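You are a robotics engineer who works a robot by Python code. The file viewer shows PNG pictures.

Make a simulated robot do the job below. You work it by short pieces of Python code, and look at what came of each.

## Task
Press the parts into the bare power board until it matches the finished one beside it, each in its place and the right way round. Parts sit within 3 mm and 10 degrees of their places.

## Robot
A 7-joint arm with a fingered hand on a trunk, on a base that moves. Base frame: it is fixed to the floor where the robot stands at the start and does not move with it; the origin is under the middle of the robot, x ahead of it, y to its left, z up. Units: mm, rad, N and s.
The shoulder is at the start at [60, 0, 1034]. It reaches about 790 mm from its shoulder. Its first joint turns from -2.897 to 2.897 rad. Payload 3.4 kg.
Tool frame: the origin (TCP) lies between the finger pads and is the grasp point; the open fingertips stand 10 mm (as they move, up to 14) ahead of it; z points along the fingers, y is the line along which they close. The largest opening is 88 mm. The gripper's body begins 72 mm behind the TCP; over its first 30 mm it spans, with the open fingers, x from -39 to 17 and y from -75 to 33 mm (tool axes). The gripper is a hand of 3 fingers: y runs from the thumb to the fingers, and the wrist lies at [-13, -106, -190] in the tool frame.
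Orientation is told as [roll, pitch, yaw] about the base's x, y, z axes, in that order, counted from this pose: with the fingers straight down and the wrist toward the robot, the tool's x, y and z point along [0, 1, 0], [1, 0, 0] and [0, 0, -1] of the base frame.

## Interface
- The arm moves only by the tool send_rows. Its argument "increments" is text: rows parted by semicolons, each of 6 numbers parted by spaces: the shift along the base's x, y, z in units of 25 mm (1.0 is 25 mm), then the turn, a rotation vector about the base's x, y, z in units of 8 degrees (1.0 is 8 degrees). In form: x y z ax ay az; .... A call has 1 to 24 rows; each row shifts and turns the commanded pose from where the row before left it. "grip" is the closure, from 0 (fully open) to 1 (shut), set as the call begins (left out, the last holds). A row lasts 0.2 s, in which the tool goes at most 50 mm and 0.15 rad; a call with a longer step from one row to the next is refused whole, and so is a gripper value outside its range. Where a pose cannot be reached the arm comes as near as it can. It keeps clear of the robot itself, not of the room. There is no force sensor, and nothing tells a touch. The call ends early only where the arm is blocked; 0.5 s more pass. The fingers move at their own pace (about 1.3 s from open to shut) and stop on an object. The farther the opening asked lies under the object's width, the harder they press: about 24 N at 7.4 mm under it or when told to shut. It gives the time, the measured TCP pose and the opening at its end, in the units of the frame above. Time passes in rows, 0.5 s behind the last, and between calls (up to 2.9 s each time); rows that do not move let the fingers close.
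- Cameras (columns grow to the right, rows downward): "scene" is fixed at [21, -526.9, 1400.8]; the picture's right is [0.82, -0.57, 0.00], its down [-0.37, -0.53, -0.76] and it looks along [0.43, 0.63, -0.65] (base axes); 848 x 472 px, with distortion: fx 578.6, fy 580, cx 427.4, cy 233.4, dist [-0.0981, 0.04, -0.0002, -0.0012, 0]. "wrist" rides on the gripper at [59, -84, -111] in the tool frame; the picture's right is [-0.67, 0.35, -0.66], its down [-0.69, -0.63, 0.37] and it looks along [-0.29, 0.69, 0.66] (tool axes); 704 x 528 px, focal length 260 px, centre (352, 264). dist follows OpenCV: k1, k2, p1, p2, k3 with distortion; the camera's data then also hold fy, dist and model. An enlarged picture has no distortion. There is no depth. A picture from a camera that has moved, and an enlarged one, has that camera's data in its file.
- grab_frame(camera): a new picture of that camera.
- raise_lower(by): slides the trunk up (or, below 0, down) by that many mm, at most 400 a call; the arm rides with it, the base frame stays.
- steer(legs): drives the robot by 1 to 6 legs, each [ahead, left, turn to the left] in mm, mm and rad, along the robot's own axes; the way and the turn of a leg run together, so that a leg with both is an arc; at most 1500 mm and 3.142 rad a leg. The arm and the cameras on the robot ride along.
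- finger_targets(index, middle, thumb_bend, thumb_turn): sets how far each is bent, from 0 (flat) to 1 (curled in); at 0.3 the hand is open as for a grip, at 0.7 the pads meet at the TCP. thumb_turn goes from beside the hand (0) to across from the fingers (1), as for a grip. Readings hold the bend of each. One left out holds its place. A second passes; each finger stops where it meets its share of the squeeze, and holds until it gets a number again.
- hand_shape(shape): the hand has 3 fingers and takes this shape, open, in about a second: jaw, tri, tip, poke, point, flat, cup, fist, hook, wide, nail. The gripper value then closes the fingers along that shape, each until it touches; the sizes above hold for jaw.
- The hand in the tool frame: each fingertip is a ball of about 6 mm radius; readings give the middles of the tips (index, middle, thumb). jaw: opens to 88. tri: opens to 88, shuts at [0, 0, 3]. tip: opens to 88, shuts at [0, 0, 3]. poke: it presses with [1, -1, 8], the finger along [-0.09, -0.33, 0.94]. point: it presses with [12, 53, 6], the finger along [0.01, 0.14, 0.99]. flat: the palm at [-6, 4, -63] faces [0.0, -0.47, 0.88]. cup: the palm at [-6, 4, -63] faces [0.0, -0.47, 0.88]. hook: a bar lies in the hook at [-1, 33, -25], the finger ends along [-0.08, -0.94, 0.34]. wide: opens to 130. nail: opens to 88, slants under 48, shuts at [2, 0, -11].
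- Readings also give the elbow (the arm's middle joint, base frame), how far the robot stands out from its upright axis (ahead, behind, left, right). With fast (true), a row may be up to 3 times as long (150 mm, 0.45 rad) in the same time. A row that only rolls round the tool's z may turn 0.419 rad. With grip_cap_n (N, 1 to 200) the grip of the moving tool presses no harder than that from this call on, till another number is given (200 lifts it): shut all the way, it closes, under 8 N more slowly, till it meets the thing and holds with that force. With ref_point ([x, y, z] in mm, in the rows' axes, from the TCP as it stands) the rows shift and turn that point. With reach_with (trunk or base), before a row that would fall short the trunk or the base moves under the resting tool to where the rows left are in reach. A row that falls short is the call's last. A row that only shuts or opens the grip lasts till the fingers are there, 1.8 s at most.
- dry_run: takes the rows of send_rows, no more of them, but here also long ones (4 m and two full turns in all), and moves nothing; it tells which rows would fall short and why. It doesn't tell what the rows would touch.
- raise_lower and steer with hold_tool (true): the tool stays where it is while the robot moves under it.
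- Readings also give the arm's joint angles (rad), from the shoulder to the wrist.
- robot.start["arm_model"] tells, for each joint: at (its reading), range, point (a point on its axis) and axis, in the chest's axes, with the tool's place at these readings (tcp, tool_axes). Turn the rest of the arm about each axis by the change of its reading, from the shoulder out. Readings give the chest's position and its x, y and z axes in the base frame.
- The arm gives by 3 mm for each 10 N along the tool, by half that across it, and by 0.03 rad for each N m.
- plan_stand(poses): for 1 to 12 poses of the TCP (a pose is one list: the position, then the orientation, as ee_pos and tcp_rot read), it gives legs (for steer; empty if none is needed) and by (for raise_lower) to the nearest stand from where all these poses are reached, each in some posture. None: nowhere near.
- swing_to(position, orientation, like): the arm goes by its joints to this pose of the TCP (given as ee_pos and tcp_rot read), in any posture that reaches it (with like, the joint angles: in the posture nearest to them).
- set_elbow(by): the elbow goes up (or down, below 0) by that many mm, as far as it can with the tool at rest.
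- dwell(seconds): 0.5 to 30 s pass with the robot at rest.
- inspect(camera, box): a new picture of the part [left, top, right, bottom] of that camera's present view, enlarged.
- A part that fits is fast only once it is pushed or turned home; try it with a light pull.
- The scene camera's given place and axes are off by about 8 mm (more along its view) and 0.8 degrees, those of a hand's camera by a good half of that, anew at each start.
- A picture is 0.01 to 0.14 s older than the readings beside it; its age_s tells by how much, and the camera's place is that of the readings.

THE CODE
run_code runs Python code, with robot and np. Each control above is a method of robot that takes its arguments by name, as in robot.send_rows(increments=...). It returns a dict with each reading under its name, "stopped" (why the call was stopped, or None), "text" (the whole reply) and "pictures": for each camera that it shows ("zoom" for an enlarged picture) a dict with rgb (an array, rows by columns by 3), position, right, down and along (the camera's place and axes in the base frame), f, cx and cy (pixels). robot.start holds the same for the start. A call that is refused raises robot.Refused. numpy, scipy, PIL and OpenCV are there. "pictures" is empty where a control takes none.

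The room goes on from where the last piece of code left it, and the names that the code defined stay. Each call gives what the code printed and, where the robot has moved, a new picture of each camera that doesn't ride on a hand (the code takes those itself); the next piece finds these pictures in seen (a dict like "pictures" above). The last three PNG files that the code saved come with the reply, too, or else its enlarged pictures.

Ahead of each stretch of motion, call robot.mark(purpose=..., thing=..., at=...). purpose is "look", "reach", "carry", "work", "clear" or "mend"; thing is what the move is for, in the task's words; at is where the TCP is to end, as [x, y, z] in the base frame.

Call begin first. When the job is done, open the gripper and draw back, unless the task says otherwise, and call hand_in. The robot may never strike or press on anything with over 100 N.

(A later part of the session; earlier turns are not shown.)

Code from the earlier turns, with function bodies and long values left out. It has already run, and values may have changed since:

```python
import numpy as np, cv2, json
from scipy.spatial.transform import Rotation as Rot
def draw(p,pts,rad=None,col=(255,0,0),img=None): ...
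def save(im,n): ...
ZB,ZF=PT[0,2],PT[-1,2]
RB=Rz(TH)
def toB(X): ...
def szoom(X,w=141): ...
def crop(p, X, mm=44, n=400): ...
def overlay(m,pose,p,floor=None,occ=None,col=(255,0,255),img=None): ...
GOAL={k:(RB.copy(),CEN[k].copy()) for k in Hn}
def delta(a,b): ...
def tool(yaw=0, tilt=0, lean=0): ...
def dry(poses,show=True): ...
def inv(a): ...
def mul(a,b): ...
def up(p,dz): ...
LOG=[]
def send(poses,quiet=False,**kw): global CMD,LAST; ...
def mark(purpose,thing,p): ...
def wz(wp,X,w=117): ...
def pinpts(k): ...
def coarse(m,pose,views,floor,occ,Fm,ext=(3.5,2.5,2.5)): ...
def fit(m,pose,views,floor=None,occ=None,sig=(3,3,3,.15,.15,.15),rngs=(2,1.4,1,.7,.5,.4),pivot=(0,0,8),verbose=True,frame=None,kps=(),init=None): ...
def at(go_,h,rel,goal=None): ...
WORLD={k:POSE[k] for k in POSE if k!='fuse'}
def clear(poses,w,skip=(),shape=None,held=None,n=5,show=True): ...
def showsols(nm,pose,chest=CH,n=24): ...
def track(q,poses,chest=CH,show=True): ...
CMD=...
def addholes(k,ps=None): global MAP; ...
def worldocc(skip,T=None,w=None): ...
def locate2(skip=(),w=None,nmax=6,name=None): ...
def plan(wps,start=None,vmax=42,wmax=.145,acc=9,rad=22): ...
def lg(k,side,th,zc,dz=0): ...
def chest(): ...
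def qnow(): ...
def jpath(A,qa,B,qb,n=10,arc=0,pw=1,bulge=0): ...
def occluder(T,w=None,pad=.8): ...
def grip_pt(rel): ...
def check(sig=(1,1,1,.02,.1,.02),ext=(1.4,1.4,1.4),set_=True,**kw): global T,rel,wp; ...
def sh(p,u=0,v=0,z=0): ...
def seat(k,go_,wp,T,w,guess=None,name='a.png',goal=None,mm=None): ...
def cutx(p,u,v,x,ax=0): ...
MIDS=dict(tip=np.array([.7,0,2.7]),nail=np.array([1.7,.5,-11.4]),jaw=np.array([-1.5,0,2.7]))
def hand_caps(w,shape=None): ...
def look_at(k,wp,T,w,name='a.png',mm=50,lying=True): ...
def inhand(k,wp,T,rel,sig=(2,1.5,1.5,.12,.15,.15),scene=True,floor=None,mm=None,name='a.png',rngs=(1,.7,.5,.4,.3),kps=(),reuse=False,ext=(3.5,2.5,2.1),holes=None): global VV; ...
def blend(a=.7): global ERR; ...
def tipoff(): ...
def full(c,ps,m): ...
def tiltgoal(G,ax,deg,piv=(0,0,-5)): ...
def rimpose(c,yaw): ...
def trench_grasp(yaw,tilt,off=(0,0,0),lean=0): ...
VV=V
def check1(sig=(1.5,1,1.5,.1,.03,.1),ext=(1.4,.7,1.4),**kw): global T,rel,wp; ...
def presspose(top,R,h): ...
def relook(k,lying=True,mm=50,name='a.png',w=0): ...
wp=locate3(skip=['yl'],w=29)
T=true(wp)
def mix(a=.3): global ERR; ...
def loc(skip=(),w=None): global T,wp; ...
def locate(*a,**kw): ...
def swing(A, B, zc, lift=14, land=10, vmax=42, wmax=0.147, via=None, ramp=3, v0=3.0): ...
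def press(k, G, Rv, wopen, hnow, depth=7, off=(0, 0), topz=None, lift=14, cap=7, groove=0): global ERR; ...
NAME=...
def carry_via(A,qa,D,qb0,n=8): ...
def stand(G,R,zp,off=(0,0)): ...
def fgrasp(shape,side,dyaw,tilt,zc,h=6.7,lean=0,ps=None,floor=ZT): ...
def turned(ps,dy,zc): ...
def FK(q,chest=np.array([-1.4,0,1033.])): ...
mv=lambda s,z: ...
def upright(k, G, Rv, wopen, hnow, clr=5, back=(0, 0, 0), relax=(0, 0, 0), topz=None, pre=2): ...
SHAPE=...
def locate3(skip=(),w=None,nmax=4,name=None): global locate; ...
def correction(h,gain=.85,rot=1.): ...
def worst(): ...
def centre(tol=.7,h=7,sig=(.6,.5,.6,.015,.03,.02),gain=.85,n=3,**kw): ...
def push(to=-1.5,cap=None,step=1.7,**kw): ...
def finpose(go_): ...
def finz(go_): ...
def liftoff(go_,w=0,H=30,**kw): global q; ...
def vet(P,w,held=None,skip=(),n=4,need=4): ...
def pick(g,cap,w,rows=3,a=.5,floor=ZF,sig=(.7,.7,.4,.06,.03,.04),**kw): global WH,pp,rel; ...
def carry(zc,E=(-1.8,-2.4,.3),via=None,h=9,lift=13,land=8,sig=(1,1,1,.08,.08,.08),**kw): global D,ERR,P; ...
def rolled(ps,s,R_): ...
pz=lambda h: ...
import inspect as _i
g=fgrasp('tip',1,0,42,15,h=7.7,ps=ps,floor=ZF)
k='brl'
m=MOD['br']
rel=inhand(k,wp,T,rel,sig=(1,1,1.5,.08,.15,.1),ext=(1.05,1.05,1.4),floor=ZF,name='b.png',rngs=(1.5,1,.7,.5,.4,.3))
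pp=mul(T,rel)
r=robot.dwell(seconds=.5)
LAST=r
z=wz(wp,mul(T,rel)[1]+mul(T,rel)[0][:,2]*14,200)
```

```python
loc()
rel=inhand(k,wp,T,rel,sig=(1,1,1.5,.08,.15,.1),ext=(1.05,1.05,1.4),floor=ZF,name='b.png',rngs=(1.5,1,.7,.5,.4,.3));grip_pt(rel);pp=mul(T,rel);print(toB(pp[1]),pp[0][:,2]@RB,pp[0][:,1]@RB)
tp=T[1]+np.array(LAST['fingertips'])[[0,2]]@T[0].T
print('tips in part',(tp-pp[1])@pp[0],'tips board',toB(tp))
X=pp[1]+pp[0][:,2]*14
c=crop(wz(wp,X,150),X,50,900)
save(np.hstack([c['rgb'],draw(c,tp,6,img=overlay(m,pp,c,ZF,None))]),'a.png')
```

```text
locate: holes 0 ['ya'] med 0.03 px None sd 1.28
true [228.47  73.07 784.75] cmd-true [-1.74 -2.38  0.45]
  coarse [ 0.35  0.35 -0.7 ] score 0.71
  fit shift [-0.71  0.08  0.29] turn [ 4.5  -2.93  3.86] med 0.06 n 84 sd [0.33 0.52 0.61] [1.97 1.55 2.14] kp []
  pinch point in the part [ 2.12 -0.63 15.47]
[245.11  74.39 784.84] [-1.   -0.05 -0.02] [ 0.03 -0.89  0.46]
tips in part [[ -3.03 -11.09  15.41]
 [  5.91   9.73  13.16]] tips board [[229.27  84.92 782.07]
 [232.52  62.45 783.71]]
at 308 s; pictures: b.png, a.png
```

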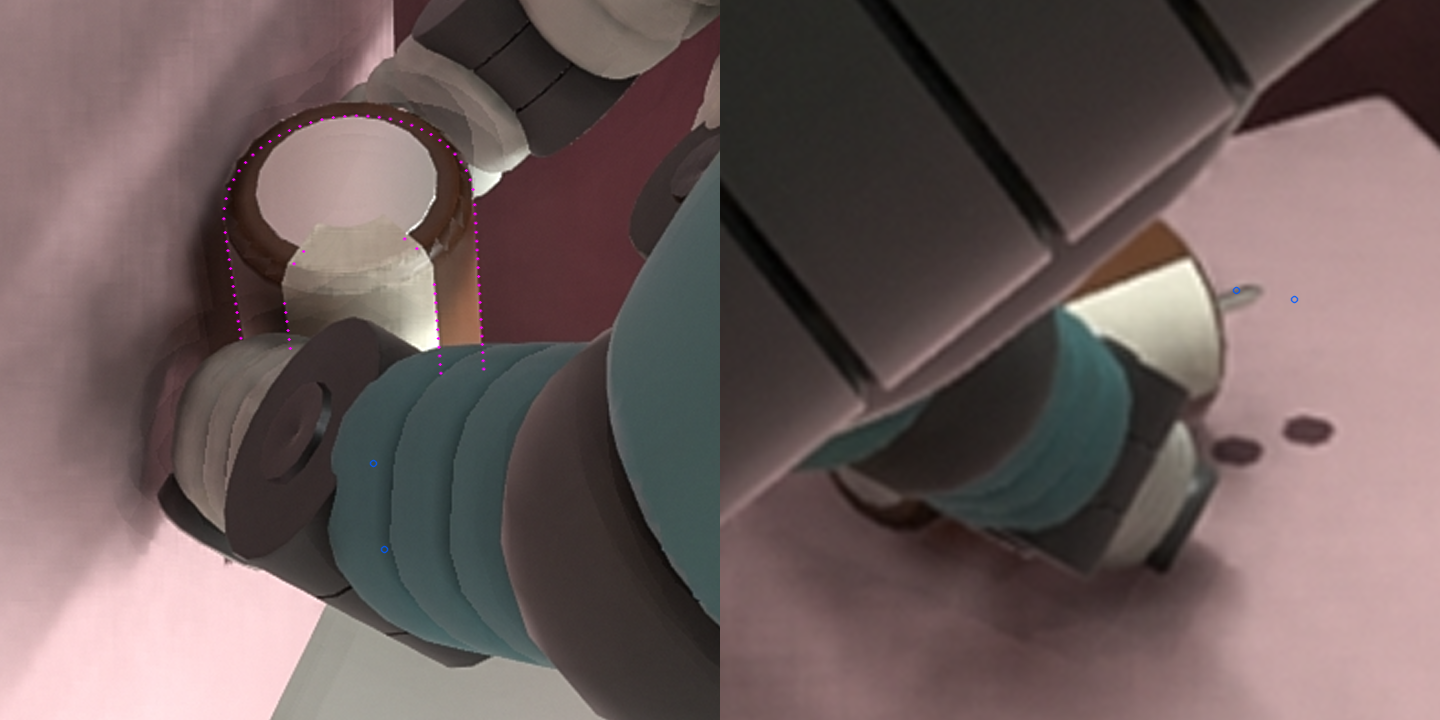

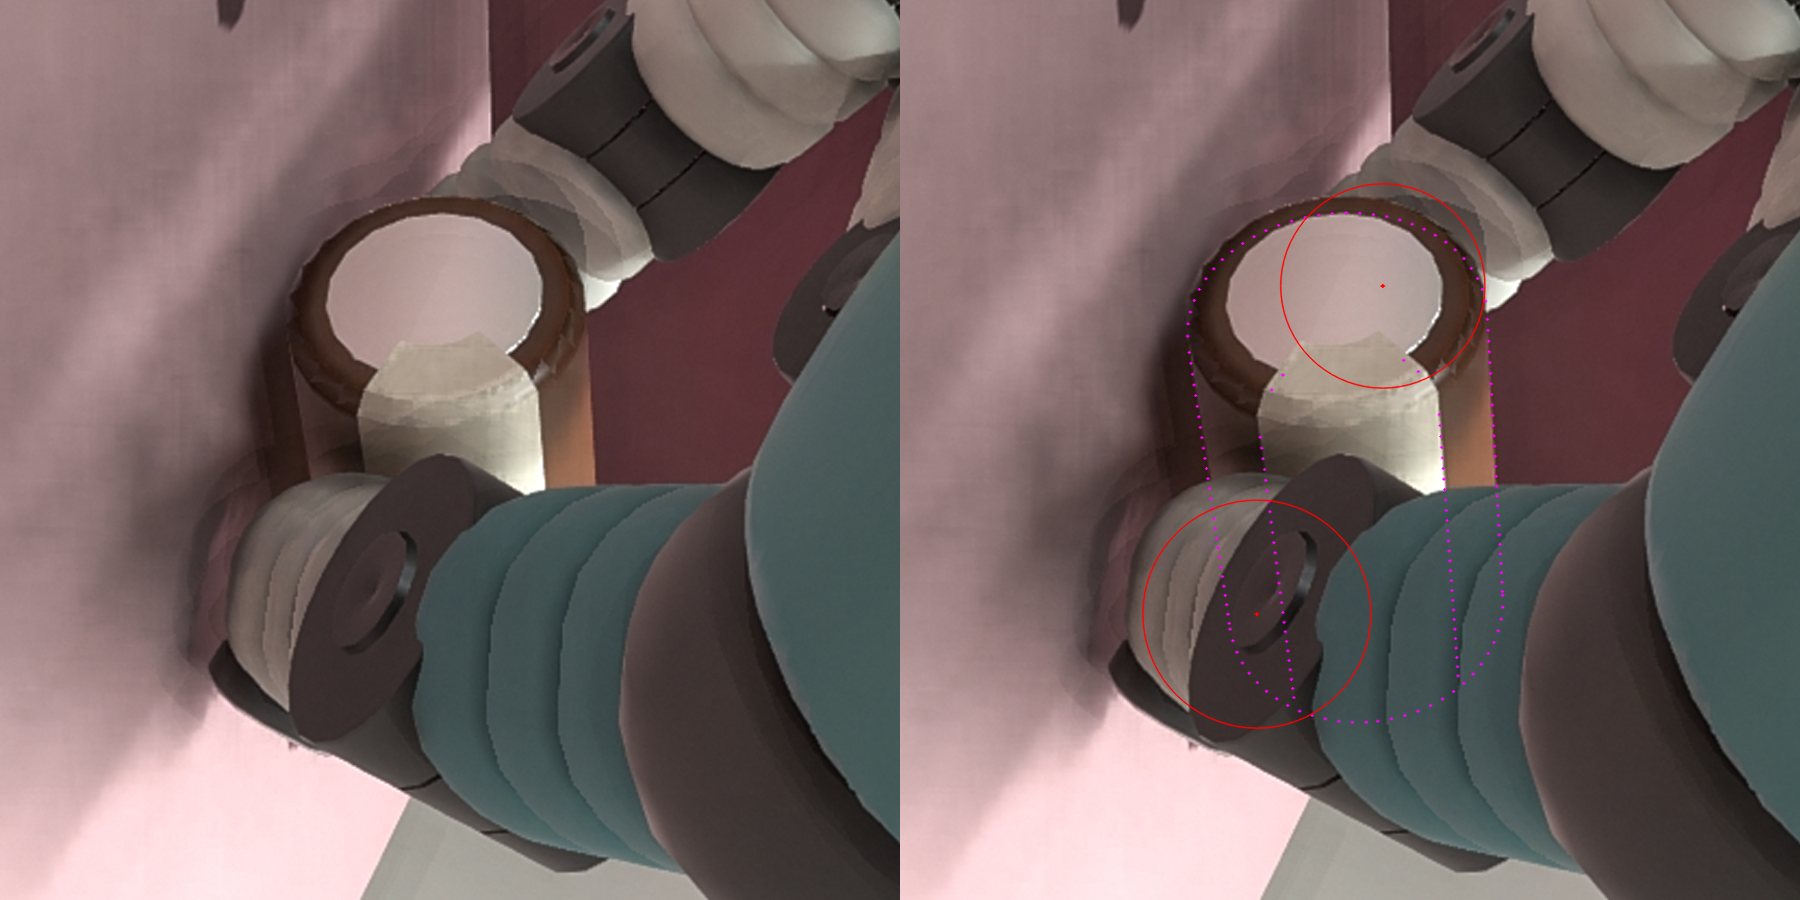

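```python
GL=GOAL['br1'];ERR=(np.eye(3),RB@np.array([-1.8,-2.4,.3]));D=at(None,10,rel,GL)
mark('carry',NAME[k],D)
send([up(CMD,z) for z in (3,8,15)])
loc()
rel=inhand(k,wp,T,rel,sig=(1.5,1.5,2,.08,.15,.1),ext=(1.4,1.4,2.1),floor=ZF,name='b.png',rngs=(1.5,1,.7,.5,.4,.3));grip_pt(rel);pp=mul(T,rel);print(toB(pp[1]),pp[0][:,2]@RB,pp[0][:,1]@RB)
```

```text
t 309.5 stop None at [226.05  72.64 801.  ] off [-0.68  1.95  0.8 ] [ 0.18 -0.04 -0.14] w 8.7 
  tips [[0.0, 11.6, 3.7], [-6.9, -3.8, -46.0], [0.4, -11.9, 2.6]] q [-0.052, 0.859, -0.019, 1.649, -1.382, -0.635, -0.169] chest [0.4, 1.0, 1034.5]
locate: holes 6 ['ya'] med 0.08 px 0.03 sd 0.07
true [228.56  74.03 799.68] cmd-true [-1.84 -3.34  0.52]
  coarse [0.35 0.35 0.  ] score 0.79
  fit shift [-0.29  0.08  0.53] turn [ 1.85 -1.41  2.25] med 0.05 n 83 sd [0.36 0.57 0.69] [1.23 1.05 1.37] kp []
  pinch point in the part [ 1.99 -0.38 16.01]
[245.74  74.66 799.97] [-1.    0.01 -0.05] [-0.03 -0.89  0.46]
at 309 s; pictures: scene, b.png
```

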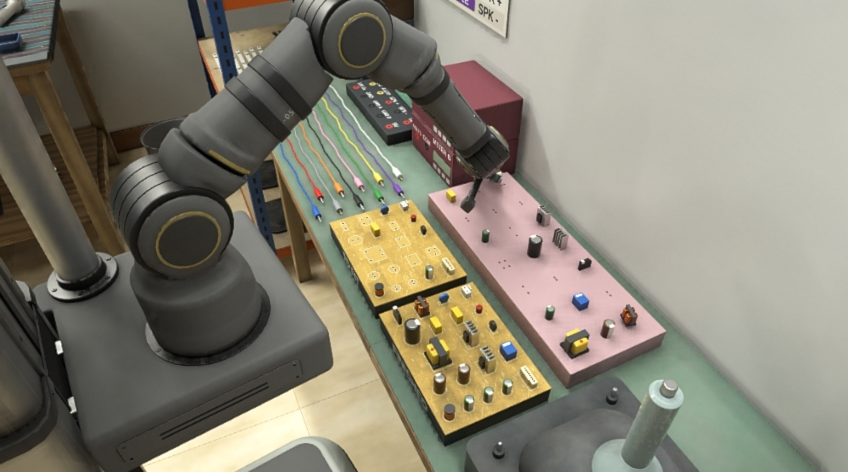

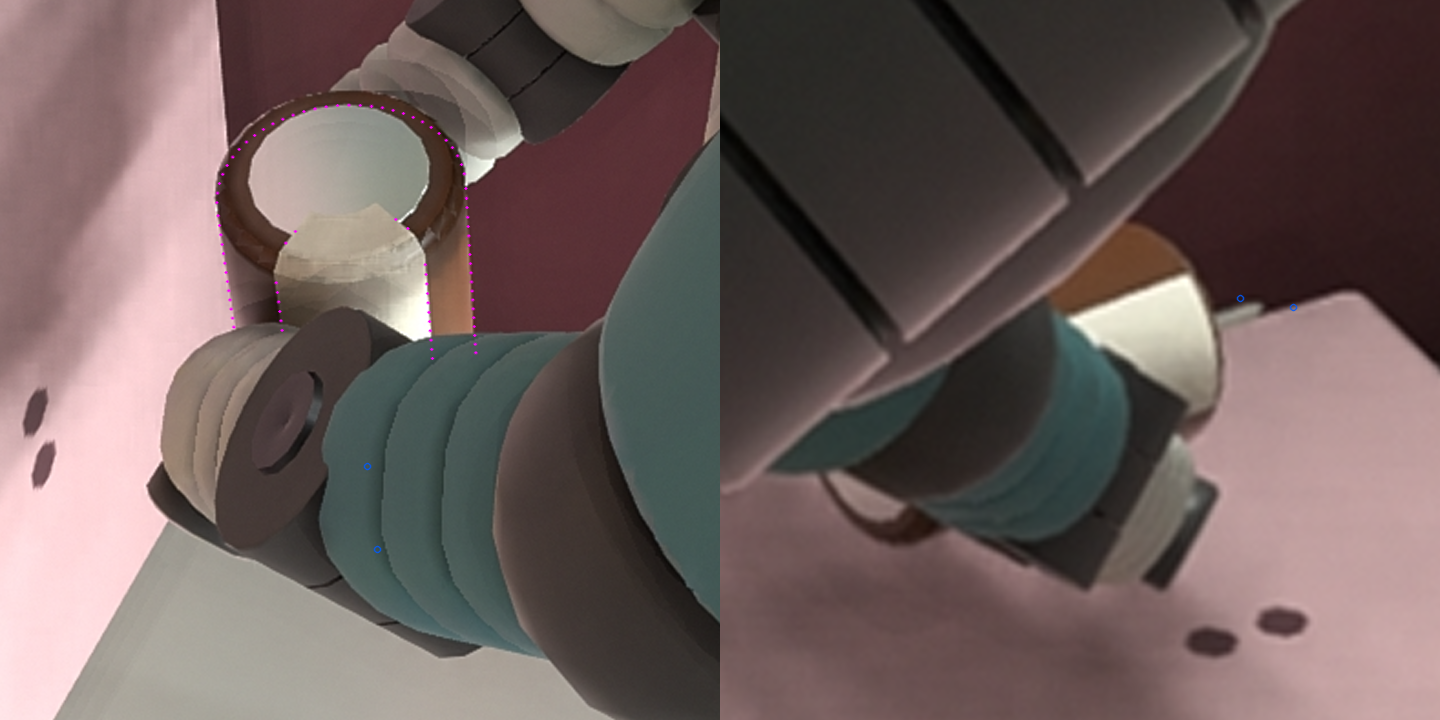

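```python
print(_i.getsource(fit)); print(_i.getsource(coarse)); print(pinpts('brl')); print(type(m), m if not isinstance(m,dict) else {a:(type(b), getattr(b,'shape',None)) for a,b in m.items()})
```

```text
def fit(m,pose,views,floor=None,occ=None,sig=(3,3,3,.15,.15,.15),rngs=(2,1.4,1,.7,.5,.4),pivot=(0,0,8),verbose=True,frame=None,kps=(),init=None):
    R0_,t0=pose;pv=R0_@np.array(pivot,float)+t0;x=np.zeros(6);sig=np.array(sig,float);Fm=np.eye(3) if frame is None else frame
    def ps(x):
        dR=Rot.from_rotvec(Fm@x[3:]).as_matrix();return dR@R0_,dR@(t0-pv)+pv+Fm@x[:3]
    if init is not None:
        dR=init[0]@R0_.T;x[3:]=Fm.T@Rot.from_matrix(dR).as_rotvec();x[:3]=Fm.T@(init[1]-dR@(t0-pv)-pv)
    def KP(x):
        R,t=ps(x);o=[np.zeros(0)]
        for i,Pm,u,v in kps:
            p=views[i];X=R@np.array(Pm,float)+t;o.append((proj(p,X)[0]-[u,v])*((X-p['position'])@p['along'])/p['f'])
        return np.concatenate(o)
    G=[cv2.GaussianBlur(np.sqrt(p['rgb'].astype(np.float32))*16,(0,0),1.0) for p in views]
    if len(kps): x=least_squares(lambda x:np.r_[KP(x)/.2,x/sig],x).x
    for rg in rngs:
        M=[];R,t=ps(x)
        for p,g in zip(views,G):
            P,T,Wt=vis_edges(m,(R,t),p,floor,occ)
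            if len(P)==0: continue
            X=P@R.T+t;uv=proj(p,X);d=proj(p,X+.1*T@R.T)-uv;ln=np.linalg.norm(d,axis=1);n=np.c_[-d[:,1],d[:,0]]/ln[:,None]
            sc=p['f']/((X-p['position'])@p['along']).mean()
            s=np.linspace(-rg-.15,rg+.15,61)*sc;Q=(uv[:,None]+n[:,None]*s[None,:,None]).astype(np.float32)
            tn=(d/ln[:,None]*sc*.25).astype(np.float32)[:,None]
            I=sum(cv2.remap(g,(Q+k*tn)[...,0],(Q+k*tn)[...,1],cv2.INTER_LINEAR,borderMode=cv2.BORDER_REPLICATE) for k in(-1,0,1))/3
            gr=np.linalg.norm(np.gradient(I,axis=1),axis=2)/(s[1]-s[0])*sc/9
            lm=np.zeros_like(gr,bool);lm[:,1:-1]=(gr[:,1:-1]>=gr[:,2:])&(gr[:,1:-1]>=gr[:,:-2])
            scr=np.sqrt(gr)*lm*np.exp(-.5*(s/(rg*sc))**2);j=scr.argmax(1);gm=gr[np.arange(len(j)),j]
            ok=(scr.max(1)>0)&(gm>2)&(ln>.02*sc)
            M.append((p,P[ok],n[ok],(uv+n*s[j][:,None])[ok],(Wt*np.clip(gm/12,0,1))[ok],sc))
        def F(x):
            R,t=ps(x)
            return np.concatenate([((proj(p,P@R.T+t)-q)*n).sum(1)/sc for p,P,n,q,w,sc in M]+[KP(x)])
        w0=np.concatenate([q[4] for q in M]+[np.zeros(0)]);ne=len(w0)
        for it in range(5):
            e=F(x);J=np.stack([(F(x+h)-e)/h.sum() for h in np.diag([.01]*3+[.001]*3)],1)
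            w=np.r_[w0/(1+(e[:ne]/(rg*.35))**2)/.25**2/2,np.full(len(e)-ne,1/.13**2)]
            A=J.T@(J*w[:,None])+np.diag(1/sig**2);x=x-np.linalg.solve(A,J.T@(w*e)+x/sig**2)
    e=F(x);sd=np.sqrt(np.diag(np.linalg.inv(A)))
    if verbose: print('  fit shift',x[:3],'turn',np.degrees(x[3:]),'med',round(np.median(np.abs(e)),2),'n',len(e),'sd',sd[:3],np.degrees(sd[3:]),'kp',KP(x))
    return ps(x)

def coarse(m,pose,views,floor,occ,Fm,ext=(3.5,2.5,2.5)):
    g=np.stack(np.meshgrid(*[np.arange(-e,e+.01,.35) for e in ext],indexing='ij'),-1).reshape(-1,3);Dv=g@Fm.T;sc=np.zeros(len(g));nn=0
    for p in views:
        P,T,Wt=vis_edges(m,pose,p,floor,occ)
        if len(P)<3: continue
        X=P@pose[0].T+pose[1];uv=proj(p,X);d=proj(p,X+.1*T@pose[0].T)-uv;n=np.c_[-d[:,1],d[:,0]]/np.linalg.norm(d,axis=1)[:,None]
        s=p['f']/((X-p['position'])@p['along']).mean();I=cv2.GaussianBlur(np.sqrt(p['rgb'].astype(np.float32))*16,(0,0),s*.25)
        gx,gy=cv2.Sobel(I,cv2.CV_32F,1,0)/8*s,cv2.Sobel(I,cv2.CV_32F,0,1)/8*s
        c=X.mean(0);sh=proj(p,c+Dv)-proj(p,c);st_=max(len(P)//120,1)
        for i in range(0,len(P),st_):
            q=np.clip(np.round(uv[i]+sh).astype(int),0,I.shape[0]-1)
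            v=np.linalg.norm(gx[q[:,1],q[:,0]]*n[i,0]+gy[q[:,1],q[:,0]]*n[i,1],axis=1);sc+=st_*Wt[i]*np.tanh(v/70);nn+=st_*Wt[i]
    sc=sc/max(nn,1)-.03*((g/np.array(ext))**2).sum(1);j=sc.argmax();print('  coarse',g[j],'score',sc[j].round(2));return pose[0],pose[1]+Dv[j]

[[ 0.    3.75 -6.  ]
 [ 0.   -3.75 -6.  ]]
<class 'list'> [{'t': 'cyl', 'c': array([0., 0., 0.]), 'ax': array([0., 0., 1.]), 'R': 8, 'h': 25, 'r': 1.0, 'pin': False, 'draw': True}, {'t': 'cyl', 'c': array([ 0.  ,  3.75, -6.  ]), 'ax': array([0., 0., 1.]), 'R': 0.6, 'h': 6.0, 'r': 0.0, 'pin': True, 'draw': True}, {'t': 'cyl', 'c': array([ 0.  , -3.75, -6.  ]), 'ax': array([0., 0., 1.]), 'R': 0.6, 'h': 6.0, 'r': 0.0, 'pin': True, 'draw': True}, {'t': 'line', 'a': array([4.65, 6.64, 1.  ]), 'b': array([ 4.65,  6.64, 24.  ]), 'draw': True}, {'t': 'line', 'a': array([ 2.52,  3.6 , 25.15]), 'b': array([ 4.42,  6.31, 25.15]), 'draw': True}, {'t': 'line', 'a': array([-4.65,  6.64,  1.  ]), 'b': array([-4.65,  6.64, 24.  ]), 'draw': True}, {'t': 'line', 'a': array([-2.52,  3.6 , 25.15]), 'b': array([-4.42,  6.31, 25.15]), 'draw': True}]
at 309 s; pictures: none, as the robot has not moved
```

```python
rel=inhand(k,wp,T,rel,sig=(2,2,2,.1,.15,.1),floor=ZF,name='b.png',rngs=(.7,.5,.4,.3),reuse=True,kps=[(0,(0,0,25.1),339,172),(1,(0,3.75,-6),541,308)]);grip_pt(rel);pp=mul(T,rel);print(toB(pp[1]),pp[0][:,2]@RB,pp[0][:,1]@RB)
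D=at(None,10,rel,GL);via,qb=carry_via(CMD,qnow(),D,[-.98,.73,-.15,2.19,-.65,1.08,-2.36]);print(qb)
P=swing(CMD,D,835,lift=6,land=8,via=via,v0=6);print(vet(P,16,(k,rel),need=6))
```

```text
fit shift [ 1.02  0.34 -0.73] turn [-4.06  2.95 -4.23] med 0.05 n 93 sd [0.17 0.37 0.43] [0.82 0.62 0.67] kp [ 0.01  0.04  0.05 -0.02]
  pinch point in the part [ 1.99 -0.06 14.75]
[244.45  76.46 799.  ] [-1.   -0.09  0.  ] [ 0.08 -0.89  0.46]
[-0.99  0.73 -0.14  2.2  -0.69  1.13 -2.34]
  clear [('board', (3.7, 'p', 26)), ('ind', (15.2, 'f', 26)), ('meter', (21.6, 'f', 0)), ('foam', (21.9, 'p', 0))]
   end [-2.11  1.68 -1.19  2.2  -2.33 -1.21 -0.46] margins [0.75 0.38 1.21 0.31 0.5  0.79 2.53] err 0.0 maxstep 0.27
  rows 27 max step 15.3 0.146 ok
True
at 309 s; pictures: scene, b.png
```

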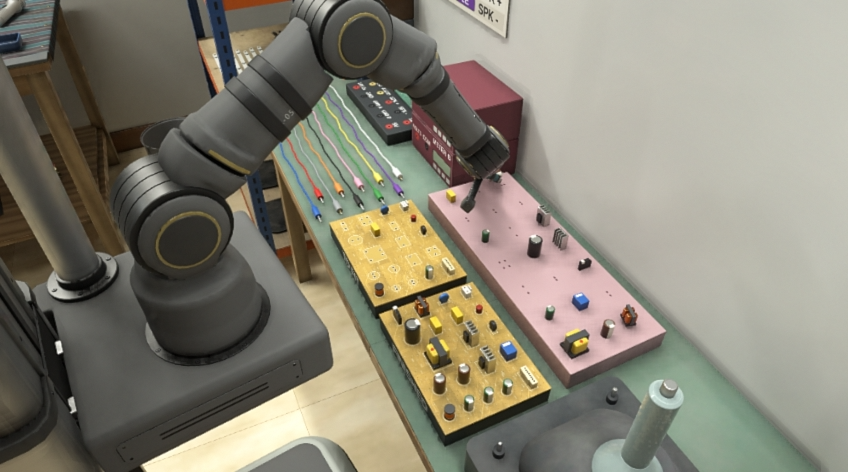

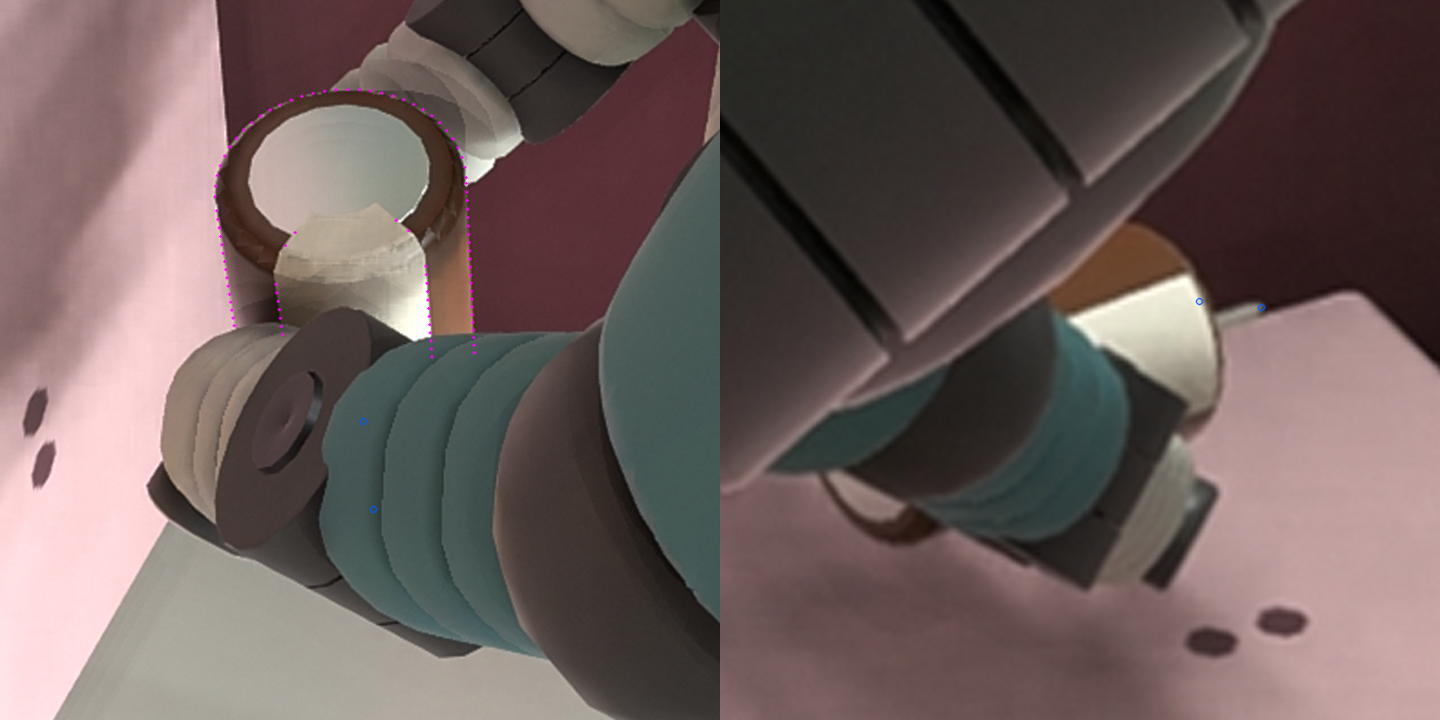

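```python
mark('carry',NAME[k],D);send(P);check(sig=(1,1,1,.06,.1,.06));print(tipoff())
```

```text
t 316.3 stop None at [-57.46 -43.29 795.3 ] off [-0.74  3.54 -1.57] [ 0.19 -0.16 -0.15] w 9.1 
  tips [[0.0, 11.6, 3.7], [-6.9, -3.1, -44.7], [0.8, -11.1, 2.7]] q [-1.932, 1.33, -1.045, 2.192, -2.709, -1.021, -0.157] chest [-0.8, 2.0, 1033.3]
locate: holes 37 ['ntc', 'bcon', 'gl', 'ind'] med 0.11 px 0.13 sd 0.05
true [-55.3  -42.62 795.15] cmd-true [-1.41 -4.21  1.71] [-0.2   0.13  0.12] meas-true [-2.16 -0.67  0.15]
  coarse [-0.35  0.35 -1.05] score 0.77
  fit shift [-0.59  0.26 -0.88] turn [ 1.6  -1.21 -1.09] med 0.06 n 184 sd [0.07 0.09 0.07] [0.79 0.37 0.92] kp []
  pinch point in the part [ 3.04 -0.36 14.61]
  part from goal: shift [-1.67  2.27  8.78] turn [1.04 0.89 1.74] pin tips off [[-1.88, 2.38, 8.86], [-1.65, 2.38, 8.72]]
[-1.77  2.38  8.79]
at 316 s; pictures: scene, a.png
```

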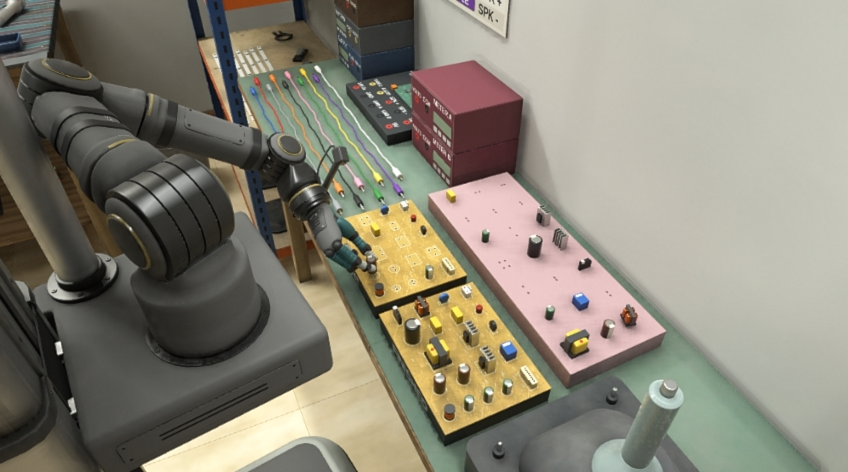

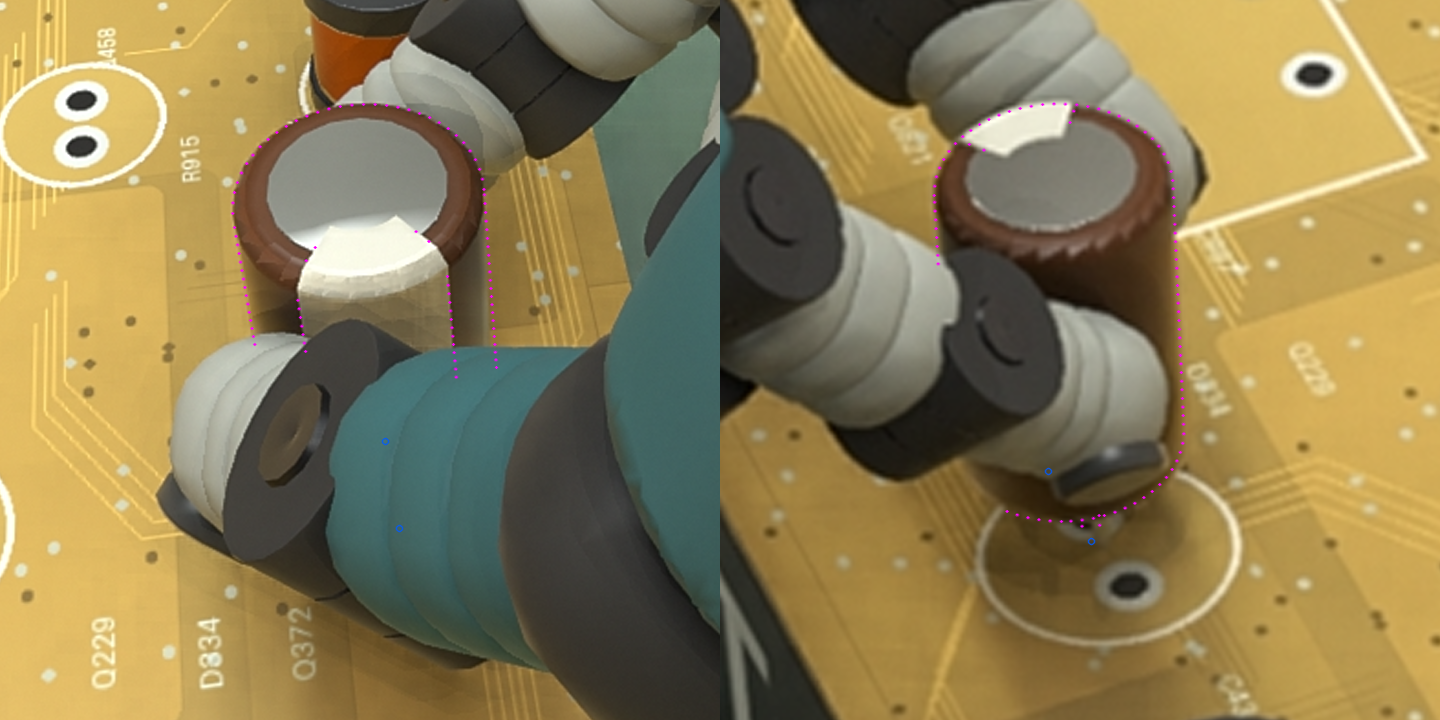

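```python
o=centre()
X=GL[1]+[0,0,4];c=crop(szoom(X),X,24,720);Xf=finpose('br1')[1]+[0,0,12];c2=crop(szoom(Xf),Xf,50,720)
save(np.hstack([c['rgb'],c2['rgb']]),'c.png')
```

```text
locate: holes 40 ['ntc', 'bcon', 'gl', 'ind'] med 0.11 px 0.14 sd 0.05
true [-53.74 -44.47 792.87] cmd-true [-1.79 -4.02  2.21] [-0.16  0.08 -0.08] meas-true [-2.03 -1.19  0.33]
  fit shift [ 0.08 -0.03 -0.16] turn [-0.06 -1.24  0.26] med 0.07 n 184 sd [0.08 0.09 0.06] [0.58 0.39 0.74] kp []
  pinch point in the part [ 3.08 -0.43 14.46]
  part from goal: shift [-0.2   0.42  6.73] turn [ 0.7   1.05 -0.08] pin tips off [[-0.3, 0.49, 6.77], [-0.31, 0.49, 6.68]]
   tips [-0.31  0.49  6.73] worst 0.58
at 317 s; pictures: scene, b.png, c.png
```

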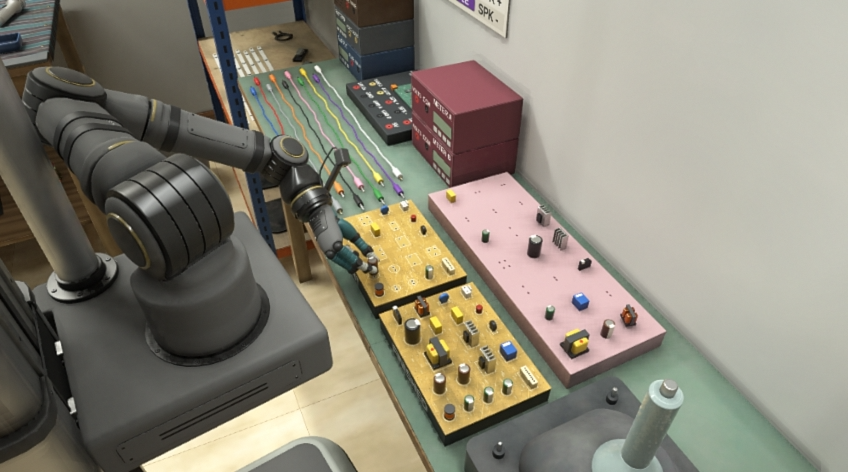

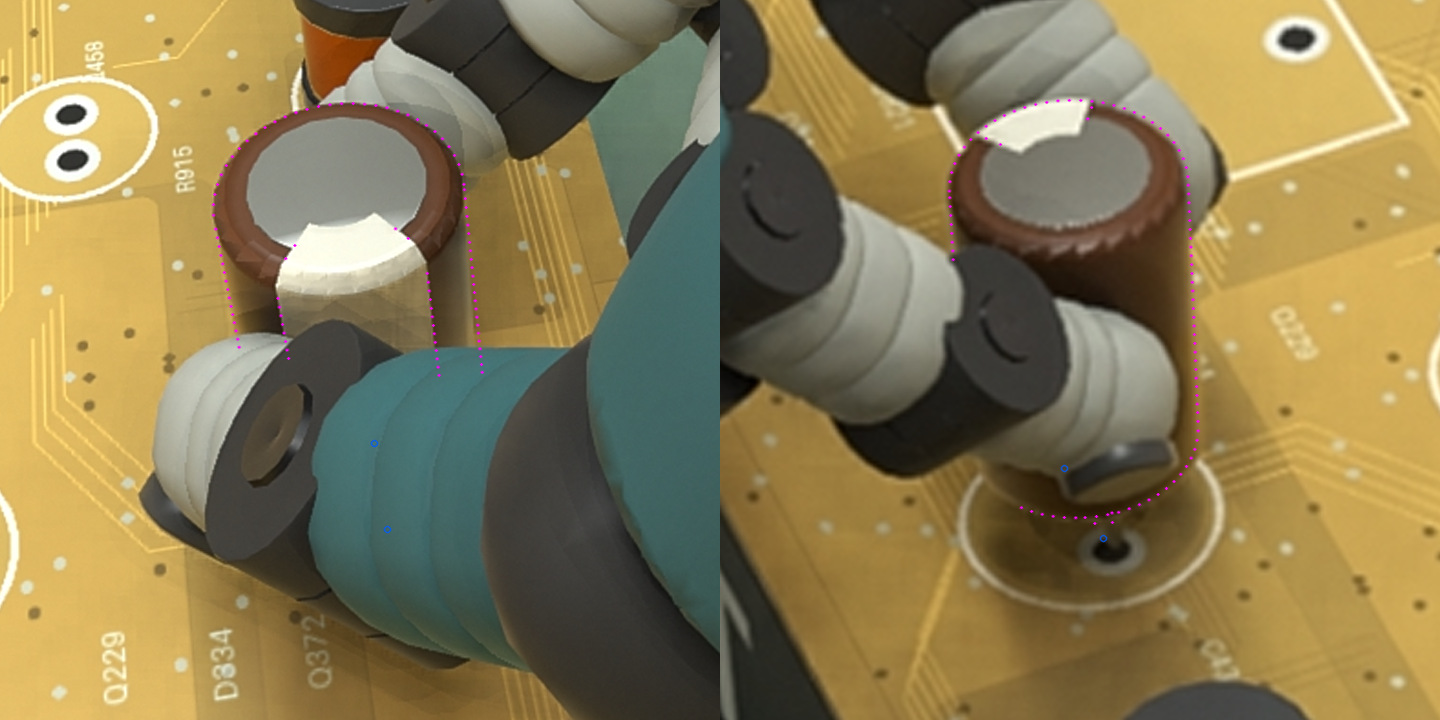

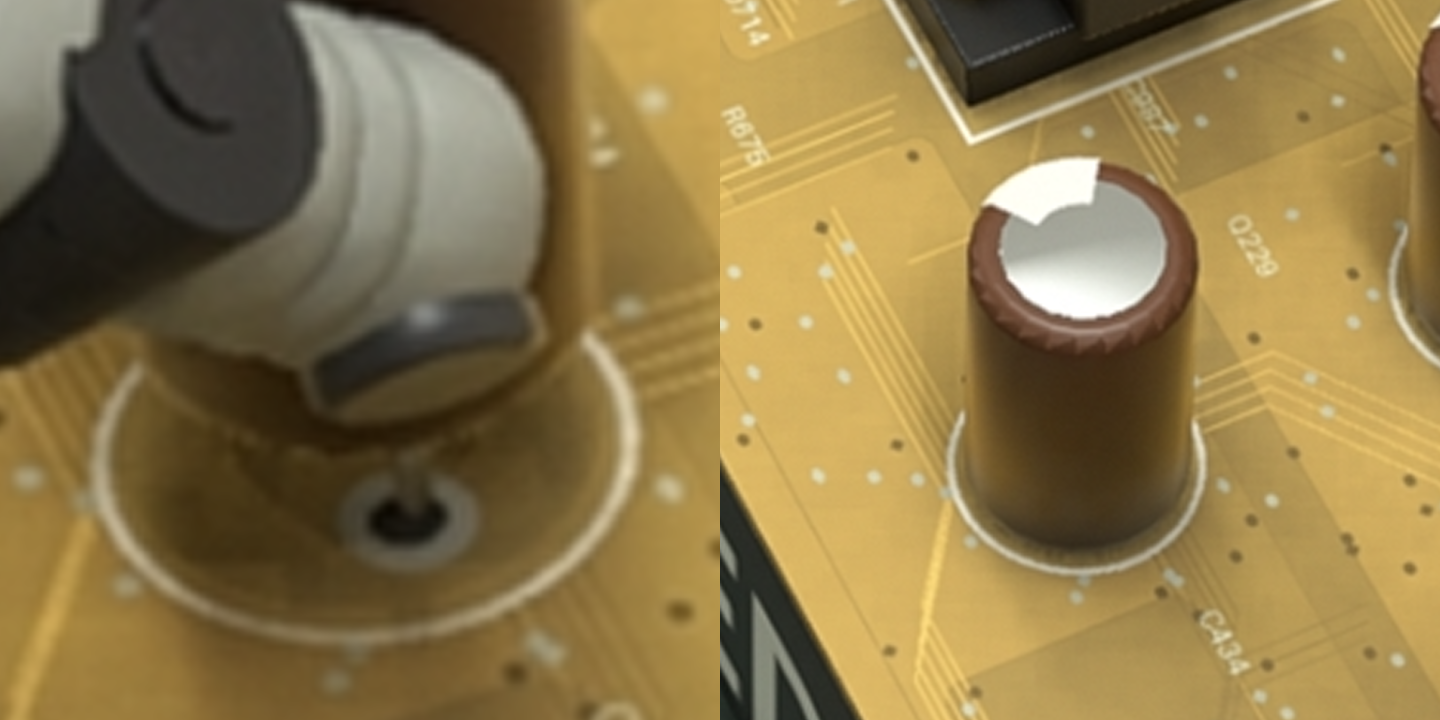

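```python
print(finz('br1'))
d=push(-2.0)
```

```text
-0.17
t 318.6 stop None at [-54.77 -45.61 787.9 ] off [0.6  3.13 1.54] [-0.14 -0.1  -0.07] w 7.6 
  tips [[1.1, 10.8, 4.3], [-6.7, -2.0, -47.9], [0.1, -10.9, 3.0]] q [-1.93, 1.419, -1.042, 2.147, -2.641, -1.066, -0.169] chest [-1.0, 0.9, 1034.3]
locate: holes 35 ['ntc', 'bcon', 'gl', 'ind'] med 0.1 px 0.14 sd 0.05
true [-54.07 -44.03 786.73] cmd-true [-1.3  -4.71 -0.38]
  coarse [ 1.4  -0.35 -2.1 ] score 0.6
  fit shift [ 1.75 -0.28 -2.3 ] turn [-0.89  0.65 -0.5 ] med 0.07 n 162 sd [0.08 0.15 0.08] [1.03 0.53 1.33] kp []
  pinch point in the part [ 3.45 -1.06 11.65]
  part from goal: shift [-0.8   1.22  3.38] turn [-0.62  0.92 -0.52] pin tips off [[-0.87, 1.15, 3.34], [-0.93, 1.15, 3.42]]
[-0.9   1.15  3.38]
at 319 s; pictures: scene, a.png
```

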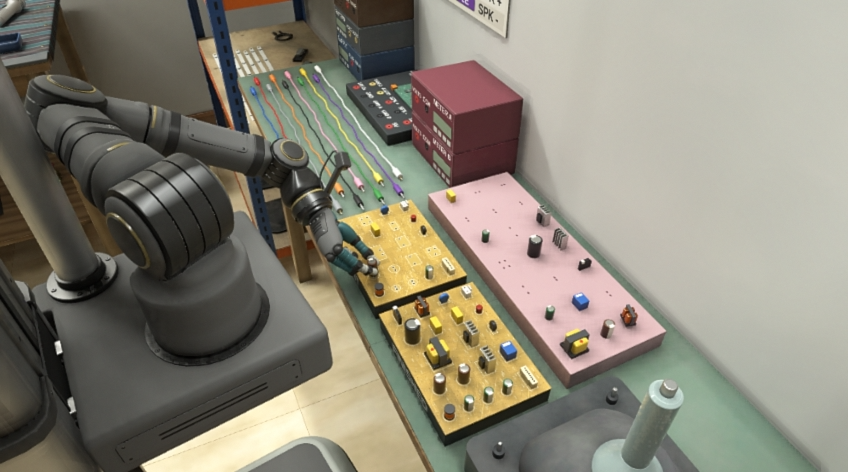

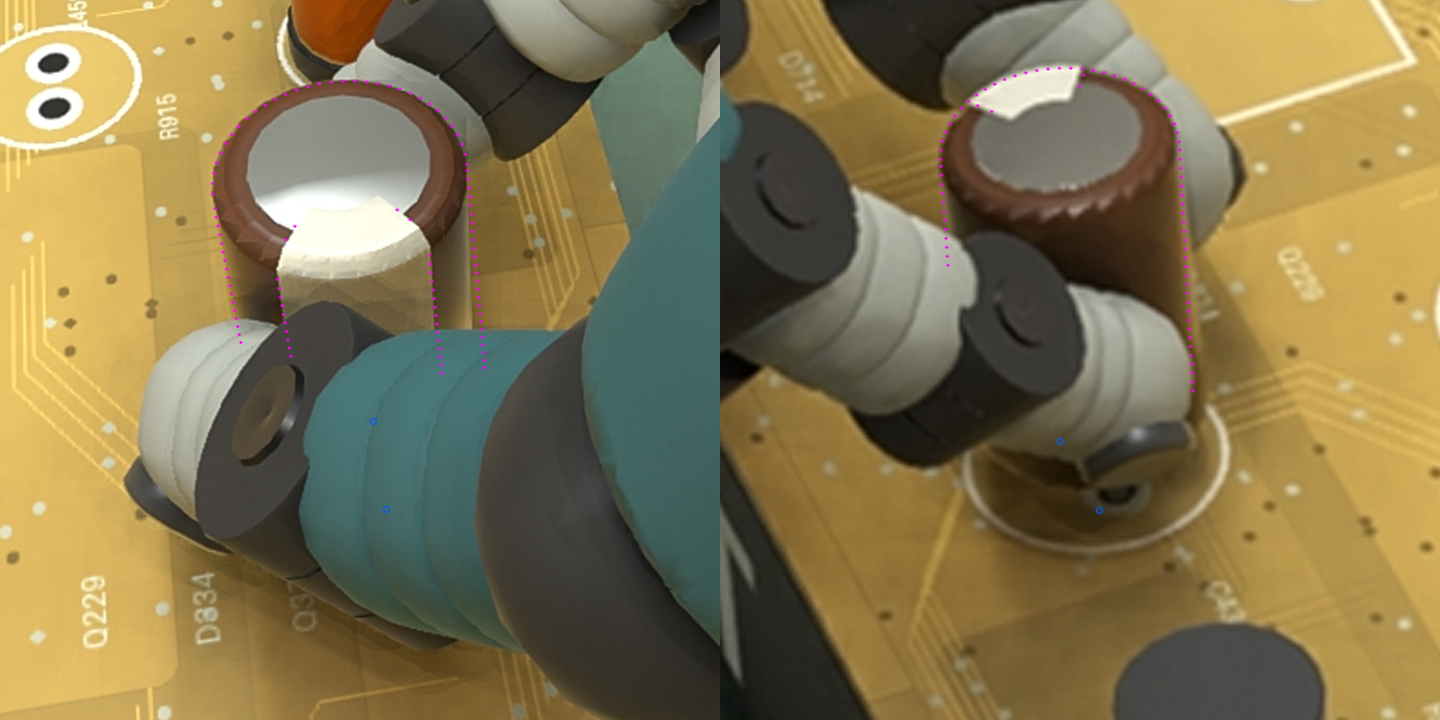

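```python
pp=mul(T,rel)
gs=(GL[0],GL[1]+[0,0,3.6])
V=VV;o1=occluder(T);o2=worldocc([k]);oc=lambda X,c:o1(X,c)|o2(X,c)
q=fit(m,gs,V,floor=ZB,occ=oc,sig=(.25,.25,2,.08,.08,.03),rngs=(1.5,1,.7,.5,.4,.3),frame=RB,pivot=(0,0,-4.5),init=pp)
d=mul(inv(GL),q);print(d[1],np.degrees(Rot.from_matrix(d[0]).as_rotvec()),'top off',d[0]@[0,0,25]+d[1])
X=GL[1]+[0,0,4];c=crop(szoom(X),X,24,720)
save(np.hstack([overlay(m,q,c_,ZB,oc) for c_ in V]+[c['rgb']]),'c.png')
```

```text
fit shift [ 0.    0.09 -0.13] turn [-3.2  -0.83  0.18] med 0.07 n 169 sd [0.15 0.22 0.1 ] [0.61 0.39 0.78] kp []
[-0.06  0.34  3.47] [-3.2  -0.83  0.18] top off [-0.43  1.74 28.43]
at 319 s; pictures: none, as the robot has not moved
```

View c.png

```text
The path c.png is not an absolute path, it should start with `/`. Maybe you meant /c.png?
```

```python
WORLD[k]=q
print('tool yaw',np.degrees(np.arctan2(*(CMD[0][:,1]@RB)[[1,0]])))
Rv=tool(-105);ERR=(np.eye(3),RB@np.array([-1.6,-3.4,.8]))
P=upright(k,GL,Rv,28,3.5,clr=8,relax=(0,0,1.5),pre=3)
print(vet(P,28,need=2))
showsols('press',presspose(GL[1]+[0,0,25],Rv,6))
print(toB(P[-1][1]))
SH0=SHAPE;print('jaw open at the end');clear(P[-1],88,shape='jaw')
print(MIDS)
```

```text
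tool yaw -119.18164700268024
  clear [('brl', (-0.1, 'f', 5)), ('ind', (5.7, 'f', 0)), ('board', (7.2, 'f', 0)), ('bench', (37.2, 'f', 0))]
   end [-1.71  1.41 -1.42  2.22 -2.27 -1.35 -1.5 ] margins [0.8  0.39 1.14 0.29 0.48 0.65 1.5 ] err 0.0 maxstep 0.17
  rows 11 max step 5.5 0.126 ok
  too close on the way [('brl', (-0.1, 'f', 2))]
False
press wrist [344. 150. 994.] d 324.0
     [-1.08  0.55 -0.63  2.2  -0.11  0.99  2.51] margin 0.37 elbow [ 153.  132. 1241.]
     [ 0.23  0.61  0.76  2.2   2.34 -1.26 -0.04] margin 0.37 elbow [ 231.  -16. 1233.]
[-57.01 -48.78 816.52]
jaw open at the end
  clear [('ind', (22.6, 'f', 0)), ('brl', (32.8, 'f', 0)), ('board', (36.7, 'f', 0)), ('fin_rect', (38.8, 'f', 0)), ('fin', (45.3, 'f', 0))]
{'tip': array([0.7, 0. , 2.7]), 'nail': array([  1.7,   0.5, -11.4]), 'jaw': array([-1.5,  0. ,  2.7])}
at 319 s; pictures: scene
```

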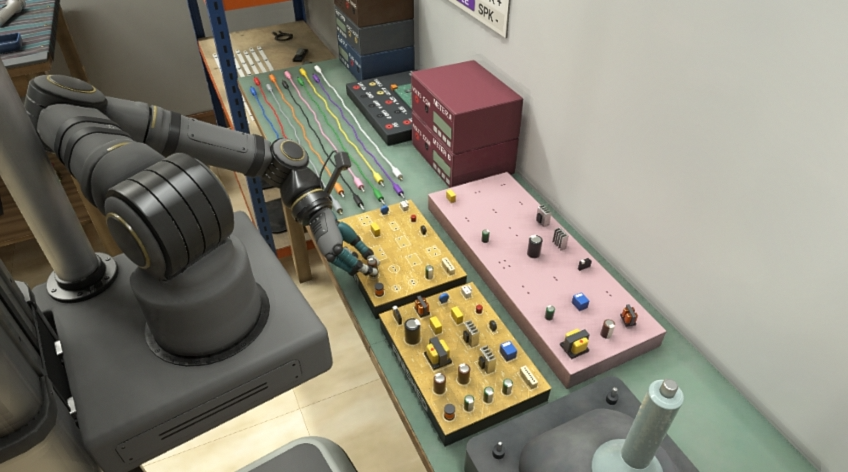

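```python
def tru(P,E=None):
    E=ERR[1] if E is None else E
    return [(p[0],p[1]-E) for p in P]
def vet(P,w,held=None,skip=(),n=4,need=4,shape=None):
    Pt=tru(P)
    o=clear(Pt,w,held=held,skip=skip,n=12,show=False,shape=shape);print('  clear',o[:n]);Q=track(qnow(),P,chest());t=dry(P if len(P)<=24 else P[1::2]+[P[-1]],False)['text'];ok='every row is in reach' in t
    D_=np.array([delta(a,b) for a,b in zip([CMD]+P,P)]);print('  rows',len(P),'max step',(np.linalg.norm(D_[:,:3],axis=1).max()*25).round(1),np.radians(np.linalg.norm(D_[:,3:],axis=1).max()*8).round(3),'ok' if ok else t)
    mid=clear(Pt[3:-3],w,held=held,skip=tuple(skip)+('foam','board'),n=1,show=False,shape=shape) if len(P)>8 else [('',(99,))]
    if mid[0][1][0]<need: print('  too close on the way',mid);ok=False
    return ok
ERR=(np.eye(3),RB@np.array([-1.5,-4.2,1.5]))
Rv=tool(-95)
P=upright(k,GL,Rv,30,3.5,clr=8,relax=(0,0,2),pre=3)
ok=vet(P,30,need=2);print(ok)
for i in range(len(P)): print(i,clear(tru(P)[i],30,show=False,n=2))
```

```text
clear [('brl', (4.7, 'f', 5)), ('board', (5.8, 'f', 0)), ('ind', (8.7, 'f', 0)), ('bench', (35.8, 'f', 0))]
   end [-1.78  1.4  -1.43  2.28 -2.27 -1.25 -1.63] margins [0.8  0.39 1.14 0.25 0.47 0.75 1.37] err 0.0 maxstep 0.18
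  rows 11 max step 5.6 0.134 ok
True
0 [('board', (5.8, 'f', 0)), ('brl', (6.1, 'f', 0))]
1 [('brl', (6.2, 'f', 0)), ('board', (6.4, 'f', 0))]
2 [('brl', (6.2, 'f', 0)), ('board', (7.1, 'f', 0))]
3 [('brl', (6.0, 'f', 0)), ('ind', (9.1, 'f', 0))]
4 [('brl', (5.4, 'f', 0)), ('ind', (10.8, 'f', 0))]
5 [('brl', (4.8, 'f', 0)), ('ind', (13.9, 'f', 0))]
6 [('brl', (5.4, 'f', 0)), ('ind', (17.8, 'f', 0))]
7 [('brl', (8.2, 'f', 0)), ('ind', (22.0, 'f', 0))]
8 [('brl', (11.0, 'f', 0)), ('ind', (24.8, 'f', 0))]
9 [('brl', (11.4, 'f', 0)), ('ind', (24.3, 'f', 0))]
10 [('brl', (11.7, 'f', 0)), ('ind', (24.0, 'f', 0))]
at 319 s; pictures: scene
```

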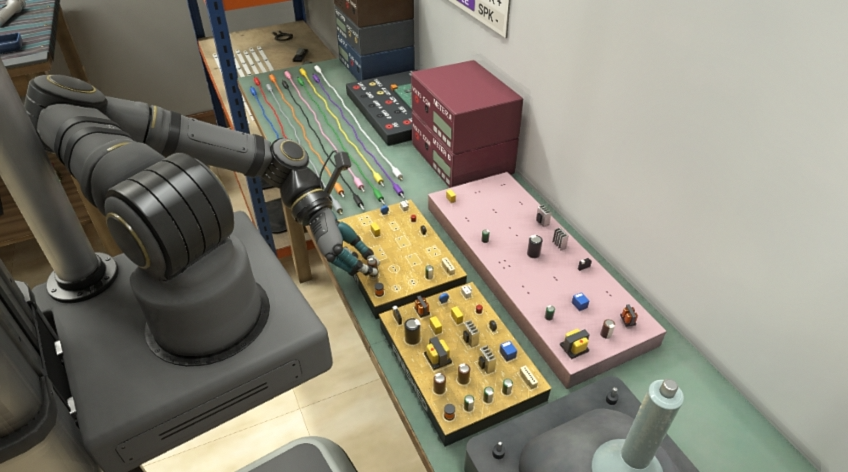

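```python
mark('clear',NAME[k],P[-1])
send(P,grip=1-30/88)
loc([k],30);q=seat(k,None,wp,T,30,goal=GL,guess=q,name='b.png');WORLD[k]=q
```

```text
t 322.6 stop None at [-56.5  -46.18 816.  ] off [ 0.43  3.52 -1.22] [ 0.05 -0.06  0.09] w 28.5 
  tips [[0.4, 20.9, 3.8], [-7.1, -2.7, -40.4], [0.4, -22.3, 2.4]] q [-1.712, 1.089, -1.309, 2.269, -2.543, -1.072, -1.4] chest [-0.7, 0.8, 1034.3]
locate: holes 32 ['yl', 'bcon', 'gl', 'fin_wcon'] med 0.08 px 0.24 sd 0.06
true [-56.17 -44.95 816.36] cmd-true [-0.76 -4.74  0.86]
  coarse [-0.36 -0.01  0.35] score 0.7
  SEAT brl shift [-0.21  0.17  3.88] turn [-4.56 -1.3  -0.39]
at 323 s; pictures: scene, b.png
```

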